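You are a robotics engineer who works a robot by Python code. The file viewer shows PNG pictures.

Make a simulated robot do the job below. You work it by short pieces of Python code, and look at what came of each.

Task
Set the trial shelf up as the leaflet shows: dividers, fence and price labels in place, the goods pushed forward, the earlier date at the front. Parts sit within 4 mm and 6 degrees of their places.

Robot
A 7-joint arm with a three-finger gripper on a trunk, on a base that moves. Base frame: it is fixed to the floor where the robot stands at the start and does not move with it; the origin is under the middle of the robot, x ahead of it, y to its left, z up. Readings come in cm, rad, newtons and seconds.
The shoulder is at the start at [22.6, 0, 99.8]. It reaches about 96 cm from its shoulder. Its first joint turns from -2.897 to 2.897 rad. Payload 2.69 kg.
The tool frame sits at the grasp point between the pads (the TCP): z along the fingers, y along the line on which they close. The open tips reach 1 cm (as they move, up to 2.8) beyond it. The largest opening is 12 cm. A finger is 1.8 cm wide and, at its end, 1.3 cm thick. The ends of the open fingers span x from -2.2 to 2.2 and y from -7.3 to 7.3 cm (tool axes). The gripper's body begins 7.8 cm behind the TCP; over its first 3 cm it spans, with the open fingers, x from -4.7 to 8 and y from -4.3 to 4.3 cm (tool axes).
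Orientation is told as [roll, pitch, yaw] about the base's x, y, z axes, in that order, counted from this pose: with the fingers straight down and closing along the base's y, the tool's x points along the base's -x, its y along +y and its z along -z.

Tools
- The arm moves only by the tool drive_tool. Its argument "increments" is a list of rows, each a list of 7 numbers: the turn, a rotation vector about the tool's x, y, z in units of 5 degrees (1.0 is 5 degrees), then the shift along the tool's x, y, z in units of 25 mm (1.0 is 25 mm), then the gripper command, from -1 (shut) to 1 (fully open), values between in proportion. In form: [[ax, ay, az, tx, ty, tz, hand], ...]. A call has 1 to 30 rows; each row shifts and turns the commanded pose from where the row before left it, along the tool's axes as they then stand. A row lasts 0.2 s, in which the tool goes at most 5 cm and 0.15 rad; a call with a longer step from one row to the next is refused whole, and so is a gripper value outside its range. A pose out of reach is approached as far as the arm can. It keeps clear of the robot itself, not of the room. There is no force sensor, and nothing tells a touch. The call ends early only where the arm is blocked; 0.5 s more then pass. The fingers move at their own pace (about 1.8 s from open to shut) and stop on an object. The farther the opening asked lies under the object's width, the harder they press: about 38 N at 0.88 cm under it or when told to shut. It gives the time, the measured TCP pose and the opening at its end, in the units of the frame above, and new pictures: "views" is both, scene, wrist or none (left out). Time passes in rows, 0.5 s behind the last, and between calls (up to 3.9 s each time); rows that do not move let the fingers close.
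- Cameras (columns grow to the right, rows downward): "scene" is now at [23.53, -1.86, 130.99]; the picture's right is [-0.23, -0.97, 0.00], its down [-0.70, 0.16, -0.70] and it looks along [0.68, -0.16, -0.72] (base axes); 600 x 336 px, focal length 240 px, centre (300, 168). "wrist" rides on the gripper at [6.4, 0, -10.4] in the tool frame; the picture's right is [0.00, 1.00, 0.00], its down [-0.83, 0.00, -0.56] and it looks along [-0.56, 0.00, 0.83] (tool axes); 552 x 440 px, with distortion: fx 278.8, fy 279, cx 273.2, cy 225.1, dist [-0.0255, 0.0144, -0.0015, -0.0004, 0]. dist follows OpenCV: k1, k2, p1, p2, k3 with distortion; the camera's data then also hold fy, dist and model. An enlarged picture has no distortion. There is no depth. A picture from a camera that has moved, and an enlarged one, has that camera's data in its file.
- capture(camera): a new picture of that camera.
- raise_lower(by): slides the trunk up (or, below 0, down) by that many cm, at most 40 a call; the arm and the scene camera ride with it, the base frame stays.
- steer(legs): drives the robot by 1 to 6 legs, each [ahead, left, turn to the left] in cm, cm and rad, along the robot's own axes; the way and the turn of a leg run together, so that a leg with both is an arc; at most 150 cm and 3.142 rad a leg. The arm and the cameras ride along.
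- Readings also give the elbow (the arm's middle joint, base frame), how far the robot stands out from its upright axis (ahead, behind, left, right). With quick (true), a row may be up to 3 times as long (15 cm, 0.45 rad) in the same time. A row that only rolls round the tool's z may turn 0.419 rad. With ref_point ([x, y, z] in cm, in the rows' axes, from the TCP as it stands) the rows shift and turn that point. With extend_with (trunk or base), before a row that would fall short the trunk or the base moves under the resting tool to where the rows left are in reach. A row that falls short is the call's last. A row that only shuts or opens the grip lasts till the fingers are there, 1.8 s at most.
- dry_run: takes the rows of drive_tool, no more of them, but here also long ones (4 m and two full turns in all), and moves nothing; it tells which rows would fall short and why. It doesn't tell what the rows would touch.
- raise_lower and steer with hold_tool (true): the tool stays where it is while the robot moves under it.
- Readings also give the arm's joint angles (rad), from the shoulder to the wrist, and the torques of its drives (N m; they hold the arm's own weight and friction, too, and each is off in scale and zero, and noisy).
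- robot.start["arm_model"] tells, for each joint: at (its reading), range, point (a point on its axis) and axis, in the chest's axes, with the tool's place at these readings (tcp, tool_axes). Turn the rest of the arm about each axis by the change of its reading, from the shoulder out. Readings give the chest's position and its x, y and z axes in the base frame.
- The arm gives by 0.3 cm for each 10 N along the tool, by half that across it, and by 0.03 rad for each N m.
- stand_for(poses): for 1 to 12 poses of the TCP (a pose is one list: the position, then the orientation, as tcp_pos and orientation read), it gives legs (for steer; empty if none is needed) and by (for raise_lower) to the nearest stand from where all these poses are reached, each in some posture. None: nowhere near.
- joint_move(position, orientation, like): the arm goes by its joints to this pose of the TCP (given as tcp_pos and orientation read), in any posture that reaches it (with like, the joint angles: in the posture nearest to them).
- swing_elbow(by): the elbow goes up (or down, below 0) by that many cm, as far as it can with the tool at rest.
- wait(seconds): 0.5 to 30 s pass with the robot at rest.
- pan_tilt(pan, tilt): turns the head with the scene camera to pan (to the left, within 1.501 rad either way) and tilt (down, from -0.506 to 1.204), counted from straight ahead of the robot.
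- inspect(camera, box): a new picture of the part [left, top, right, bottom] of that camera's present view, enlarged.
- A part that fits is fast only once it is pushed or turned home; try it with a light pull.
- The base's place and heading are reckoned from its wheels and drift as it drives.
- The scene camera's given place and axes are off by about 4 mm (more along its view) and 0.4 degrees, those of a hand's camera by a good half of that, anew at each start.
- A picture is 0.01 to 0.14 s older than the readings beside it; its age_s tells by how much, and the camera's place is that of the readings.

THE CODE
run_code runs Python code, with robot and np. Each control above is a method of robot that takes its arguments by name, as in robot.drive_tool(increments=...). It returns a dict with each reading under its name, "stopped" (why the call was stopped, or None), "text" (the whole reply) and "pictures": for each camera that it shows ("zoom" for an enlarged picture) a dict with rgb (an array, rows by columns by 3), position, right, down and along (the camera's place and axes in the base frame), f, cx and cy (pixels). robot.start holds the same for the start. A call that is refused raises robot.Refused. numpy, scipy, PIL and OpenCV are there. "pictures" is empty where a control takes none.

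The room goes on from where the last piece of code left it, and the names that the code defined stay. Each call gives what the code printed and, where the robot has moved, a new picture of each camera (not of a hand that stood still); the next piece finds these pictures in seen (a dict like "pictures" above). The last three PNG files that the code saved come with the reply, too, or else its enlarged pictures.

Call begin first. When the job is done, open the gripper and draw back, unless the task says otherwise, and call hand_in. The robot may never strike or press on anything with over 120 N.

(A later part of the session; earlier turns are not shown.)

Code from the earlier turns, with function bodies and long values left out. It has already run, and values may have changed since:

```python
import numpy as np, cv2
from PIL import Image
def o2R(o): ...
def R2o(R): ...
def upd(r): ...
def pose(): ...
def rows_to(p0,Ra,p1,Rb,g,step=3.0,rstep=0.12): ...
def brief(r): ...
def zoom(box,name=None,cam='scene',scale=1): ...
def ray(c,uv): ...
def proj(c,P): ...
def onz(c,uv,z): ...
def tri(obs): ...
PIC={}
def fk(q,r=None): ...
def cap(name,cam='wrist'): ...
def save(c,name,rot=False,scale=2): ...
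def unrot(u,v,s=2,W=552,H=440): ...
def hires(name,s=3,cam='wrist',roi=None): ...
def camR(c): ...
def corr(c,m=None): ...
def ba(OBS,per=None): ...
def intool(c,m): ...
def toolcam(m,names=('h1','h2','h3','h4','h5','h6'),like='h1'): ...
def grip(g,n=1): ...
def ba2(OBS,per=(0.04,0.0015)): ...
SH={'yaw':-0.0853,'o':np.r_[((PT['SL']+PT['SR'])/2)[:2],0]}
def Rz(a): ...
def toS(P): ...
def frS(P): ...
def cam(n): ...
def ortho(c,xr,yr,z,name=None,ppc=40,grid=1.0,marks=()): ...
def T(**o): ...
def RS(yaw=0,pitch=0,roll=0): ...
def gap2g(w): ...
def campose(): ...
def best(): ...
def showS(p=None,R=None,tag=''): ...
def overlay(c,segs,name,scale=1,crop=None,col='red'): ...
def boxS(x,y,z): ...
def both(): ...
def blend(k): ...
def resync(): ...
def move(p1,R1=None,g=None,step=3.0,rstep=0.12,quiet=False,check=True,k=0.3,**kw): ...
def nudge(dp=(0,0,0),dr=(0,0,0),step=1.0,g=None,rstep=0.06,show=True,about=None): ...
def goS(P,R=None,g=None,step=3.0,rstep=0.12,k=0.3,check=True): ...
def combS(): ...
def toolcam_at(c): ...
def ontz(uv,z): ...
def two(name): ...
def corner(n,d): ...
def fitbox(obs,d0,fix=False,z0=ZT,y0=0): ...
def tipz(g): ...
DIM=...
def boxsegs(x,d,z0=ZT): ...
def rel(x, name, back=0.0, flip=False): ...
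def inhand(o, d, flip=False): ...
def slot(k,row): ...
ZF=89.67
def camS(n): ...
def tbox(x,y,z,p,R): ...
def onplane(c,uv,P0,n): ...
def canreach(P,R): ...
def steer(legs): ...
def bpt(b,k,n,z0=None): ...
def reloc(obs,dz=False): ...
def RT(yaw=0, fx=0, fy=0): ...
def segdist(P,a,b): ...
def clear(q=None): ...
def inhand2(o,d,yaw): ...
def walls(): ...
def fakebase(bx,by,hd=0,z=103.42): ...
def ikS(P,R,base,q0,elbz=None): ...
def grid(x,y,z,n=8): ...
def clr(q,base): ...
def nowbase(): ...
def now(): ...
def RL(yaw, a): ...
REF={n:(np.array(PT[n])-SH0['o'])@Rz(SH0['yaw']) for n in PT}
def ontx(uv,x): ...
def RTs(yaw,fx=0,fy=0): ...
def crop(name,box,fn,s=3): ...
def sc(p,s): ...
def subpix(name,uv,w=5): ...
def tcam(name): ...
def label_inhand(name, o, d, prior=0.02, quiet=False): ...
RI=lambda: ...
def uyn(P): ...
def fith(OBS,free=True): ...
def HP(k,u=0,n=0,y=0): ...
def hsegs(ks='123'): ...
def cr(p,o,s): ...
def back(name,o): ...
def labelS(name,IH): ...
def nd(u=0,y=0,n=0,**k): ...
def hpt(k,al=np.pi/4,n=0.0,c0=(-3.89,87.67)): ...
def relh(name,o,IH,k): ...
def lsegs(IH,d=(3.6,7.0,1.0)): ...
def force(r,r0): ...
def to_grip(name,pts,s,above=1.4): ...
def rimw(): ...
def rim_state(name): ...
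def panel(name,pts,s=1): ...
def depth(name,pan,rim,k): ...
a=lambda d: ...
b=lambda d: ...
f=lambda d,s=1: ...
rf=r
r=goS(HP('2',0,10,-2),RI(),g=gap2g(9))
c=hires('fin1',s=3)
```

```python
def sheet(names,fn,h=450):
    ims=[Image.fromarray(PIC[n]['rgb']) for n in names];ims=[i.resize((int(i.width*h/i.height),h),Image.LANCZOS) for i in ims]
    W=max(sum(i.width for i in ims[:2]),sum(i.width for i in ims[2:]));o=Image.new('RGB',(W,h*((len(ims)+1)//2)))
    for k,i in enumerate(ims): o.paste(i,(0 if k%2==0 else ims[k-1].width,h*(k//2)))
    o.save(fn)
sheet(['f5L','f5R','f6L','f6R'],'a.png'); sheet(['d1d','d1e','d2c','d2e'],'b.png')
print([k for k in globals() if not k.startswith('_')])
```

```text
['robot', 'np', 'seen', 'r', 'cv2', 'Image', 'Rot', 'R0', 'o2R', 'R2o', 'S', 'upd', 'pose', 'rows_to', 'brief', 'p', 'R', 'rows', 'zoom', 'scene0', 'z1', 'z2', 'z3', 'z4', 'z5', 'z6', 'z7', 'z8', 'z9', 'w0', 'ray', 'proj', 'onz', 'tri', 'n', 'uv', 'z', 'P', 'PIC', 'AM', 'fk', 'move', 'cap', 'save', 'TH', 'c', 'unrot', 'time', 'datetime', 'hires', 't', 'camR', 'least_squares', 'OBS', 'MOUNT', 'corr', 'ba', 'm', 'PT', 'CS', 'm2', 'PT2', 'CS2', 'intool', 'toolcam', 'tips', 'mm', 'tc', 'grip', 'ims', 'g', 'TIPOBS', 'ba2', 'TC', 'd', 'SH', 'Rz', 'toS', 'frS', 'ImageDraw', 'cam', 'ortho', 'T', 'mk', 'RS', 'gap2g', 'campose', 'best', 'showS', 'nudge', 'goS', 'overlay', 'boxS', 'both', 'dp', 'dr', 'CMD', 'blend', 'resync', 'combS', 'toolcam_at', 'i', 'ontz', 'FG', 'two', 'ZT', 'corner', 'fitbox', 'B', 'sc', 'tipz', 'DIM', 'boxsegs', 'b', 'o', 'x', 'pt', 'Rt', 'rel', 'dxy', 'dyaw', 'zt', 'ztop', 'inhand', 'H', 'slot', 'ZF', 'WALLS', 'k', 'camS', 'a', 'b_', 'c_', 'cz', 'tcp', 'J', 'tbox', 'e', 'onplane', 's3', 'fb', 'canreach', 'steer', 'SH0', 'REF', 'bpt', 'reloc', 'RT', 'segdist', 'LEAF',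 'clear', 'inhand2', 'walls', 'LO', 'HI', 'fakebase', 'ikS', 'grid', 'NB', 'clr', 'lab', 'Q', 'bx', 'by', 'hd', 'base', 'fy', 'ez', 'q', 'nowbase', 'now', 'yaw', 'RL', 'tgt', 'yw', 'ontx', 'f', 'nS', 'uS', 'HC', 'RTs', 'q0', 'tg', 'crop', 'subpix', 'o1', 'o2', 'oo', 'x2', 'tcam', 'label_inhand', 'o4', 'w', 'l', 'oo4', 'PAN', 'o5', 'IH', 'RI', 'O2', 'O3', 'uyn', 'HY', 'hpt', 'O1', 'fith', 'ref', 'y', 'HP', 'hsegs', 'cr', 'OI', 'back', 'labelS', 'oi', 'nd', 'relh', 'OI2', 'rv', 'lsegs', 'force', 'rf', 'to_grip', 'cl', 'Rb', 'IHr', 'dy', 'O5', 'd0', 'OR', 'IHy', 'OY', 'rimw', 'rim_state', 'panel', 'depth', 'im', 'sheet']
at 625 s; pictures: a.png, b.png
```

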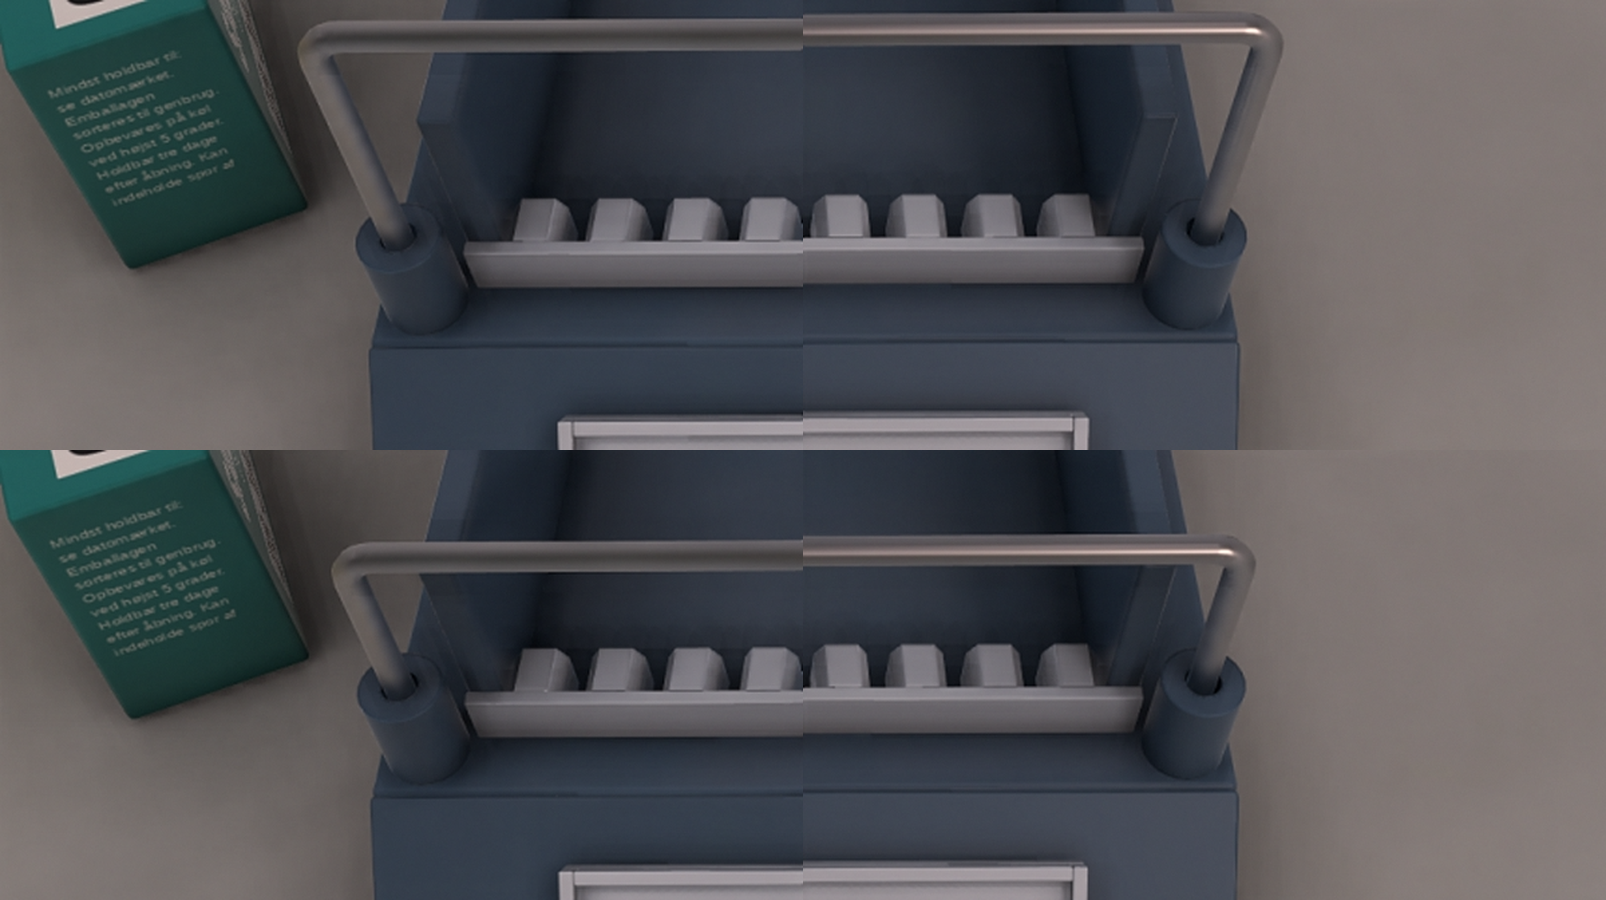

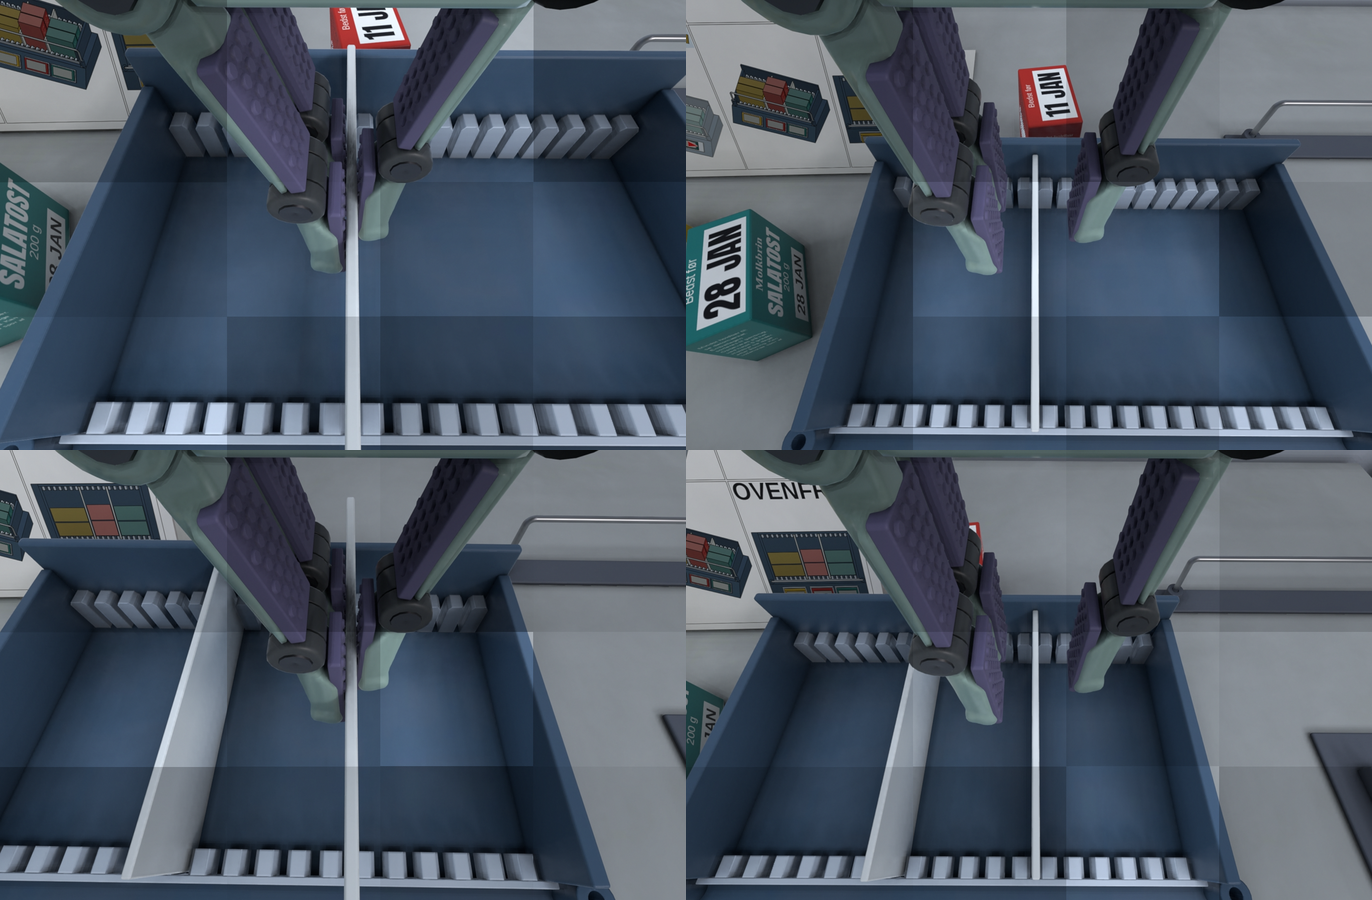

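```python
import linecache,re
fn=goS.__code__.co_filename; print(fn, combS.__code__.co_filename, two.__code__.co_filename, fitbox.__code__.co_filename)
m_=re.search(r'\d+',fn)
for i in range(1,45):
    src=''.join(linecache.getlines(fn[:m_.start()]+str(i)+fn[m_.end():]))
    if any(("'%s'"%k) in src for k in ('d1c','d1d','d1e','d2c','d2e','f5L','f6L')): print('#### piece',i);print(src)
```

```text
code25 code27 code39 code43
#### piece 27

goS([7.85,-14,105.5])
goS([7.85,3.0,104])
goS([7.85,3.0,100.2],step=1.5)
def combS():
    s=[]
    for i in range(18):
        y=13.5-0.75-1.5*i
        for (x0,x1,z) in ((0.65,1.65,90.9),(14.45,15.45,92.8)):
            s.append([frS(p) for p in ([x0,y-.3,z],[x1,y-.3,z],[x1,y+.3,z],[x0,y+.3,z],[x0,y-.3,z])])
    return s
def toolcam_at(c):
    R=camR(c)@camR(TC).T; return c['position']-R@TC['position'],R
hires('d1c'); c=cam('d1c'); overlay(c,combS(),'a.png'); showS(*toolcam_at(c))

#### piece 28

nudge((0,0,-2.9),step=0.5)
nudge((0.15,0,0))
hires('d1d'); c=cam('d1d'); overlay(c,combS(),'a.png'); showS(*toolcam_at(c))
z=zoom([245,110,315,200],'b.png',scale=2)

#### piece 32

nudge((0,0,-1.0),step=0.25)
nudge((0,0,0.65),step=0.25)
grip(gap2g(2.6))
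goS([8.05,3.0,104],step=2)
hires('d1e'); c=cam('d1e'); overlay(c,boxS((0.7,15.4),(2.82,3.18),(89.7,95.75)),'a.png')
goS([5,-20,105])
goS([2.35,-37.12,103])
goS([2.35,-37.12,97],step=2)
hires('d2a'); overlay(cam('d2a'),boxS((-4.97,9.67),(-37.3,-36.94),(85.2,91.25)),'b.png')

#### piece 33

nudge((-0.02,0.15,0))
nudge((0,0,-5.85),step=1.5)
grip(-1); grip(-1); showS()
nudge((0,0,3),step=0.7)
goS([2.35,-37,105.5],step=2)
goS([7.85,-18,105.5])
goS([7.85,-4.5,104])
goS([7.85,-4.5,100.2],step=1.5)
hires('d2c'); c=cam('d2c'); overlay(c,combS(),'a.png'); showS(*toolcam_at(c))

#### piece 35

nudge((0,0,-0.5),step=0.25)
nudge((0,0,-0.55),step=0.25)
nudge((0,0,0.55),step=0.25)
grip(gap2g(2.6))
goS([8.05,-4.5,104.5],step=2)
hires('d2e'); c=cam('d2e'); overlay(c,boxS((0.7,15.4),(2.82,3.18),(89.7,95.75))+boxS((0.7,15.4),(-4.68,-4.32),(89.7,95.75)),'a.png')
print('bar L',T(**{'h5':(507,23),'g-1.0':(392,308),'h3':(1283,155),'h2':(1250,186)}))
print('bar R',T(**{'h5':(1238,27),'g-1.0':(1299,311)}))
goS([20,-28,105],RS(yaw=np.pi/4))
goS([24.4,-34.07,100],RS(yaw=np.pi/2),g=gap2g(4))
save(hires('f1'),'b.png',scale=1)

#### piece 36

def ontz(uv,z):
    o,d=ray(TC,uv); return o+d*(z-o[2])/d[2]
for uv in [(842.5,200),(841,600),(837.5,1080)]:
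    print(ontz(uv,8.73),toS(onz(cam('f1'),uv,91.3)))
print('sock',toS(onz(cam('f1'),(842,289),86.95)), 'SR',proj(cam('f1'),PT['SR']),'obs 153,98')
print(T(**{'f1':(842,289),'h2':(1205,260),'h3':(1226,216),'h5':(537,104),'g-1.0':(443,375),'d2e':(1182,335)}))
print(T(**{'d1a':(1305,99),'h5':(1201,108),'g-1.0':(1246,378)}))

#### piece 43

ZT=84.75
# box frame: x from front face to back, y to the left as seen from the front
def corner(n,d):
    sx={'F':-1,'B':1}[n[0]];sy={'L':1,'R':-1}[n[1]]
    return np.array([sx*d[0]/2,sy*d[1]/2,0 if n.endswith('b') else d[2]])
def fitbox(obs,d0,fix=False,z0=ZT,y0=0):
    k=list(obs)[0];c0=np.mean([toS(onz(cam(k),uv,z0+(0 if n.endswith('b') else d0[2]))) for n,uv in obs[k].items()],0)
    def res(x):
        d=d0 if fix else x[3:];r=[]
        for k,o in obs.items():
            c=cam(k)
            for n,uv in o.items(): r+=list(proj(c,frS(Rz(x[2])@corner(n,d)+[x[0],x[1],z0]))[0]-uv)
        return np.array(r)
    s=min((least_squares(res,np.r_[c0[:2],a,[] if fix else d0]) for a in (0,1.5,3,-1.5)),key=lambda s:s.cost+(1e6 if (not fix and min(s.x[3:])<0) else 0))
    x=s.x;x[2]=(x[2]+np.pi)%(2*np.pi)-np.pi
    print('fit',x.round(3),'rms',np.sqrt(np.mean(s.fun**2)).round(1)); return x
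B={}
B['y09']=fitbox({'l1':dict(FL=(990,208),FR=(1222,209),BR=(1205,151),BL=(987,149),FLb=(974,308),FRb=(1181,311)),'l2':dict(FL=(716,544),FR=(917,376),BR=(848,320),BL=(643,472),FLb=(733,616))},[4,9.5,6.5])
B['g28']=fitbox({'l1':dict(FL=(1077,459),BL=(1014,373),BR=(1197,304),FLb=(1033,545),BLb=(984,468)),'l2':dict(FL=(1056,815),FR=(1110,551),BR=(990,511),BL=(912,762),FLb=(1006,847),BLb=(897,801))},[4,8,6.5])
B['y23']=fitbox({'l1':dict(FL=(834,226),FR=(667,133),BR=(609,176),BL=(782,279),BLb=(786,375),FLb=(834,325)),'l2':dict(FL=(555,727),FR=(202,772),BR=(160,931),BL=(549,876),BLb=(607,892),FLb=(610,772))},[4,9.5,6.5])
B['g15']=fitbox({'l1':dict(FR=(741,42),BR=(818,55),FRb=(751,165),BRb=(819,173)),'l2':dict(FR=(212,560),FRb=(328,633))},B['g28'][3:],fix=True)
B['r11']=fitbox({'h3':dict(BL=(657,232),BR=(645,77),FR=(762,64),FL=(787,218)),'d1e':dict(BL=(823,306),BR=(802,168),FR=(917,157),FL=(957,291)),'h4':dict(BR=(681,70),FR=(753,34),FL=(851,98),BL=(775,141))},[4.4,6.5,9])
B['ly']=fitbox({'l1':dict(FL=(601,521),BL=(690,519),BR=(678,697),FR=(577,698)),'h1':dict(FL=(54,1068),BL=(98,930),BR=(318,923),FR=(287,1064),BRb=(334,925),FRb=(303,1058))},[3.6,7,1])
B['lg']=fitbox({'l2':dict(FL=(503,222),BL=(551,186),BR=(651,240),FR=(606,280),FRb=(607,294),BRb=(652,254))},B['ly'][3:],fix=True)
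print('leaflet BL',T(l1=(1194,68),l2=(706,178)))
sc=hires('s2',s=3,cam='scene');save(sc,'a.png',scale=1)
at 625 s; pictures: none, as the robot has not moved
```

```python
r=goS([-13,-1,102],RT(np.pi/2,0.5),g=1)
r=goS([-8,-1,108],RT(0.7,0.15))
r=goS([2,-0.7,108],RT(0,0))
c=hires('fin2',s=3); save(c,'a.png',scale=0.9)
```

```text
S [-13.14  -0.87 101.99] rpy(mrad) [-500.   -2. 1566.] gap 11.98
   q [-0.61  1.9   1.21  2.08  1.6   1.68  0.07] elbow [-28.  35. 116.] stop None
 S [ -7.97  -0.98 108.01] rpy(mrad) [ -96. -110.  701.] gap 11.98
   q [-0.44  1.92  1.18  1.53  1.36  1.89  1.26] elbow [-25.  29. 117.] stop None
 S [  2.15  -0.65 108.06] rpy(mrad) [ 1.  3. -1.] gap 11.98
   q [-0.16  1.93  1.34  0.87  1.43  1.98  2.36] elbow [-23.  20. 117.] stop None
at 630 s; pictures: scene, wrist, a.png
```

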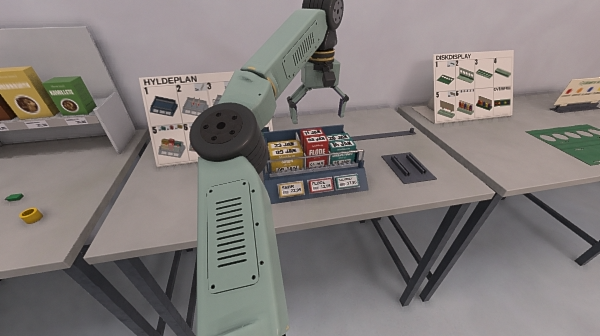

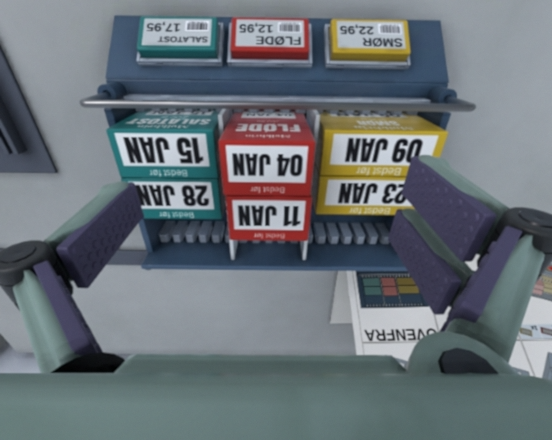

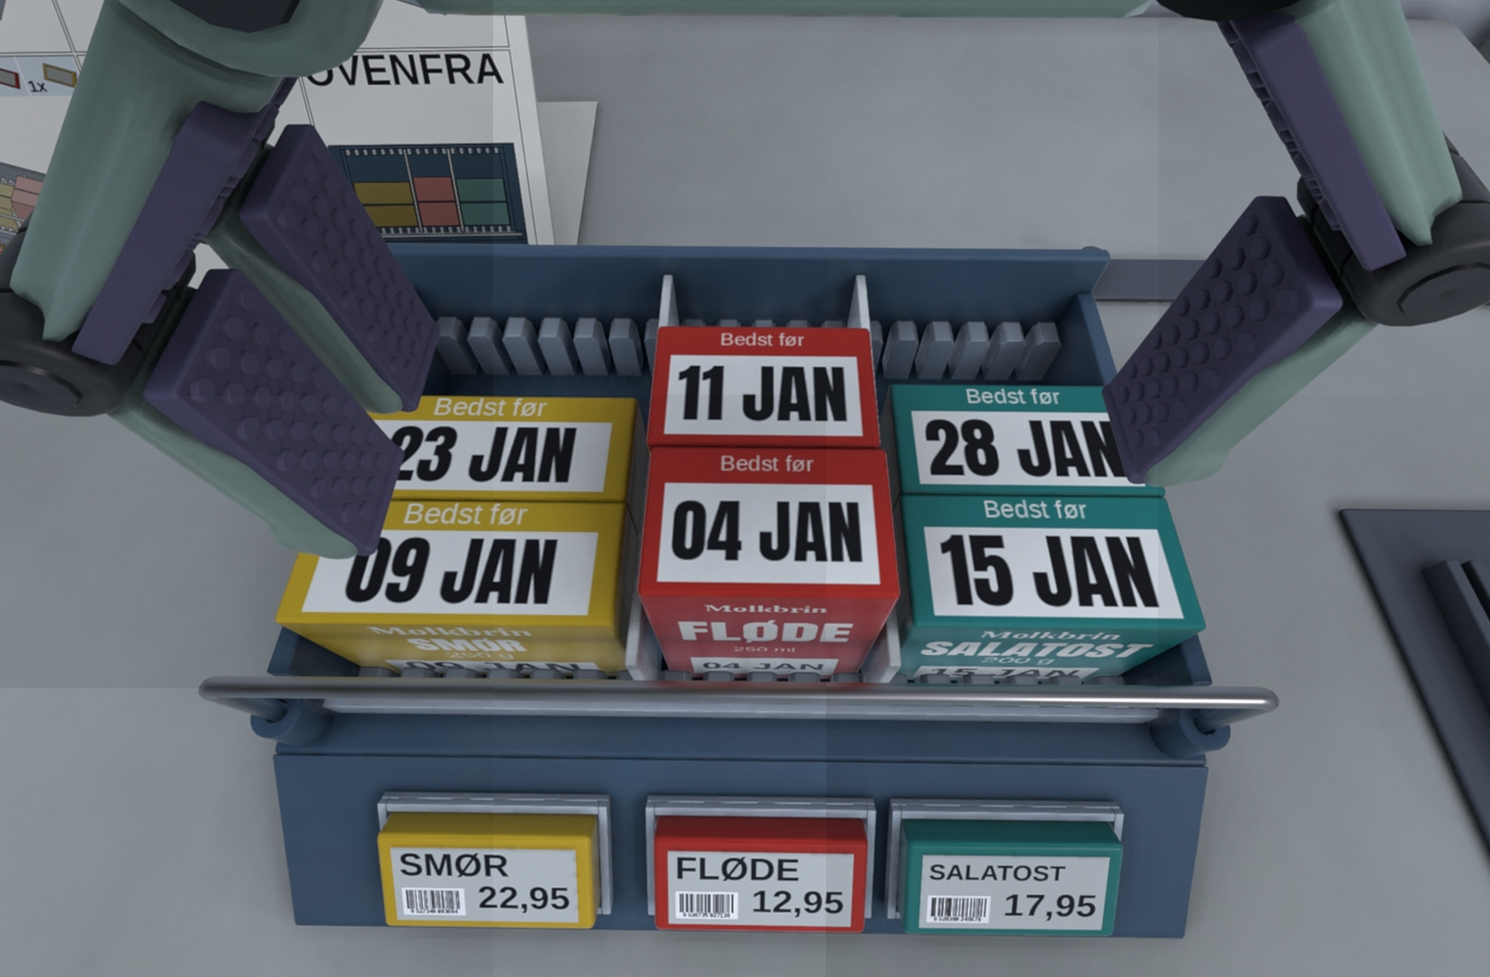

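```python
s_=0.9
obs={'fin2':[(REF['A'],sc((296,924),s_)),(REF['B'],sc((1185,938),s_)),(REF['slopeL'],sc((275,755),s_)),(REF['slopeR'],sc((1207,767),s_)),(REF['BWR'],sc((1110,256),s_))]}
SHkeep={k:np.copy(v) for k,v in SH.items()}
reloc(obs)
segs=walls()[:12]
for k in 'yrg':
    for row in (0,1): segs+=boxsegs(slot(k,row),DIM[k],ZF)[:1]
segs+=[[frS([0,14.95,92]),frS([0,14.95,95.8]),frS([0,-14.95,95.8]),frS([0,-14.95,92])]]
overlay(cam('fin2'),segs,'a.png',scale=1.15,crop=(200,230,1450,900))
for k,row,pts in [('y',0,dict(FL=(277,621),FR=(616,628),BR=(627,502))),('y',1,dict(FR=(627,501),BR=(637,398))),('r',0,dict(FL=(638,595),FR=(898,600),BR=(887,451),BL=(651,447))),('r',1,dict(FL=(649,444),FR=(881,448),BR=(869,329),BL=(658,326))),('g',0,dict(FL=(913,625),FR=(1205,628),BR=(1164,497),BL=(901,494))),('g',1,dict(FL=(900,493),FR=(1163,495),BL=(892,385)))]:
    x=fitbox({'fin2':{n:sc(v,s_) for n,v in pts.items()}},DIM[k],fix=True,z0=ZF); print('   ',k,row,'off',(x-slot(k,row)).round(2))
```

```text
reloc [-0.058 -0.089 -0.005  0.   ] res [ 0.  0. -1.  0.  0. -0.  1. -1. -0.  3.  0.]
fit [ 3.546  8.385 -0.003] rms 2.1
    y 0 off [ 0.01  0.05 -0.  ]
fit [7.303 8.505 0.013] rms 0.1
    y 1 off [-0.02  0.18  0.01]
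fit [ 3.721 -0.784 -0.006] rms 1.0
    r 0 off [-0.03 -0.03 -0.01]
fit [ 7.99  -0.662  0.001] rms 1.0
    r 1 off [0.04 0.09 0.  ]
fit [ 3.652 -8.943  0.002] rms 1.7
    g 0 off [0.   0.14 0.  ]
fit [ 7.65  -8.984  0.002] rms 2.6
    g 1 off [0.  0.1 0. ]
at 630 s; pictures: a.png
```

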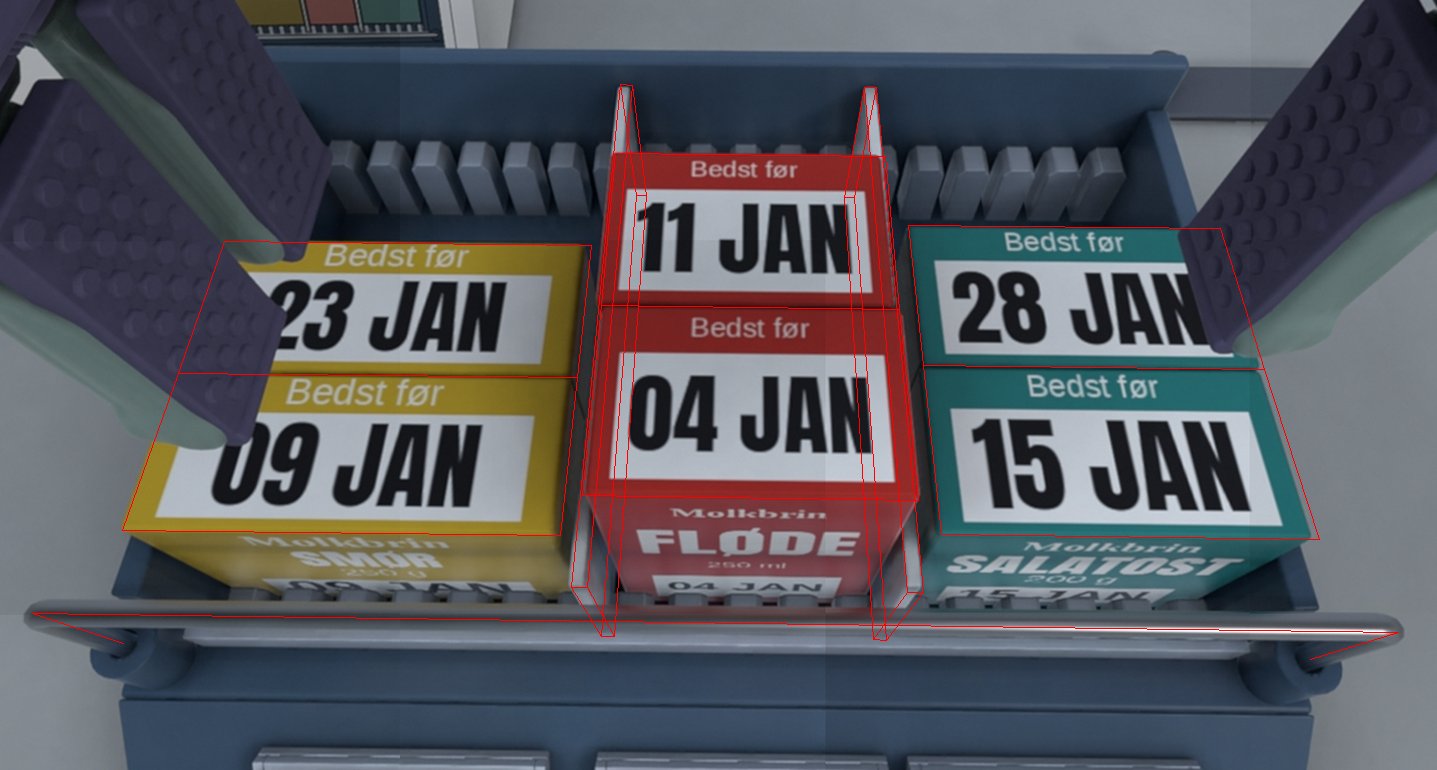

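```python
r=goS([-8,10,108],RT(0.5,0.05),g=1)
r=goS([-20,35,107],RT(1.2,0.05))
r=upd(robot.wait(seconds=3))
c=hires('fin3',s=4,cam='scene',roi=[130,60,450,240]); save(c,'a.png',scale=1.1)
print(r['finger_gap'])
```

```text
S [ -8.11  10.04 108.03] rpy(mrad) [-34. -48. 504.] gap 11.98
   q [-0.7   1.96  1.2   1.57  1.21  1.87  1.65] elbow [-30.  37. 118.] stop None
 S [-20.12  34.89 106.85] rpy(mrad) [ -44.  -15. 1198.] gap 11.98
   q [-1.47  1.9   1.07  1.88  1.1   1.87  1.37] elbow [-50.  51. 117.] stop None
11.98
at 637 s; pictures: scene, wrist, a.png
```

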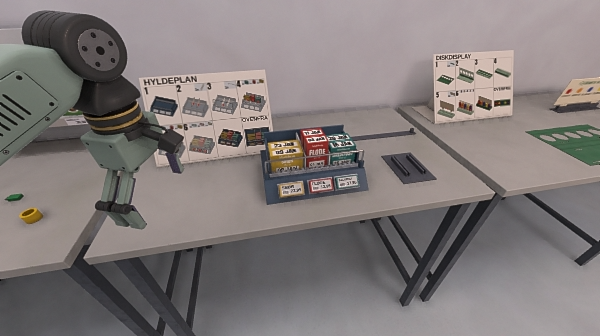

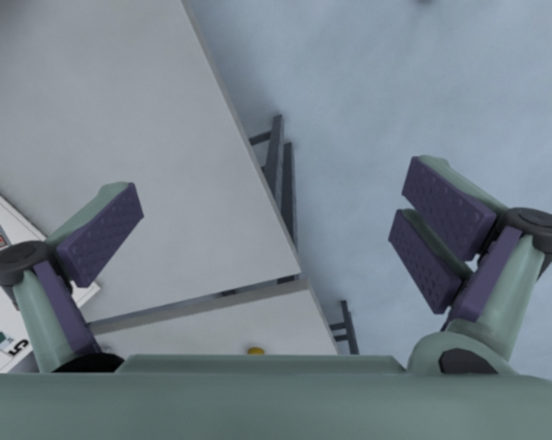

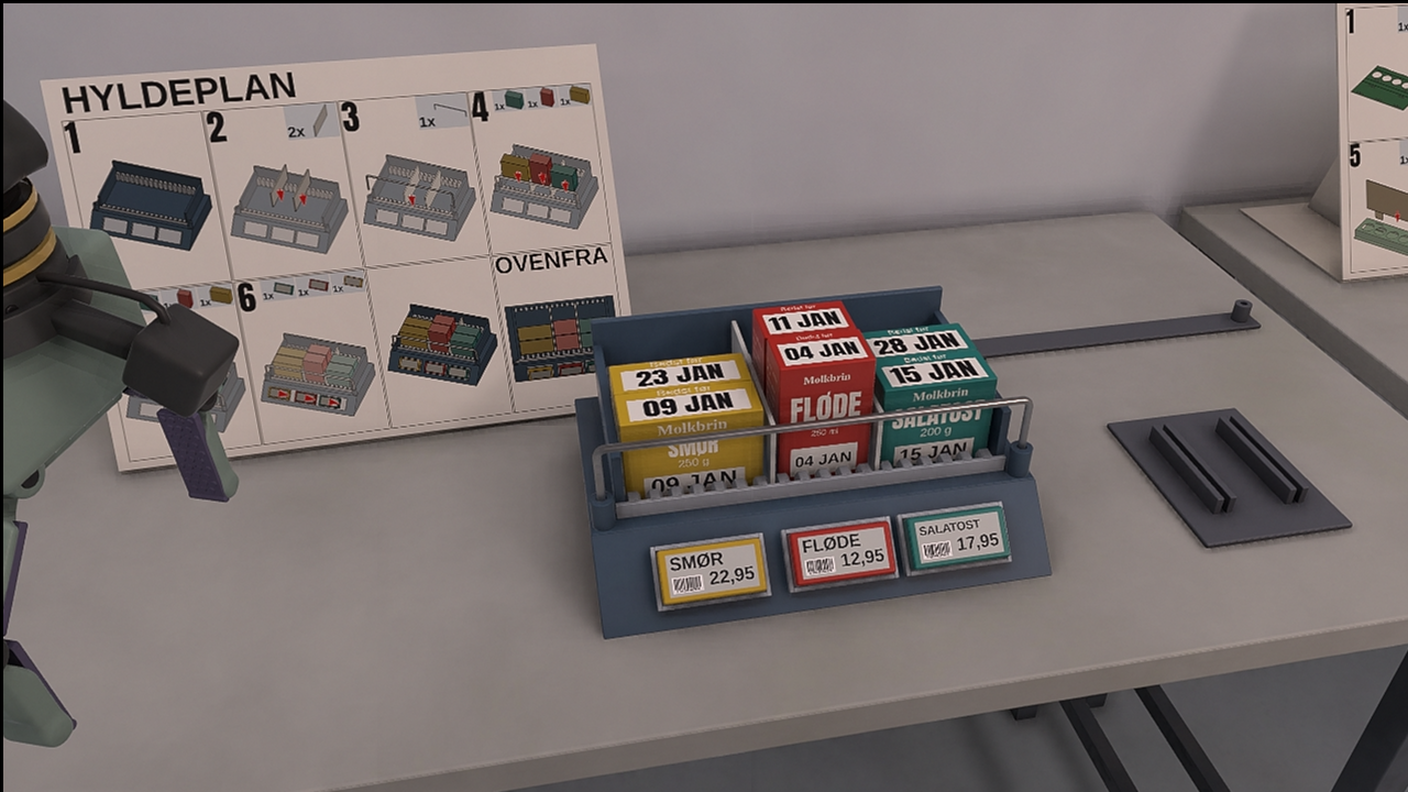

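Request:
hand_in()

```text
Handed in.
```

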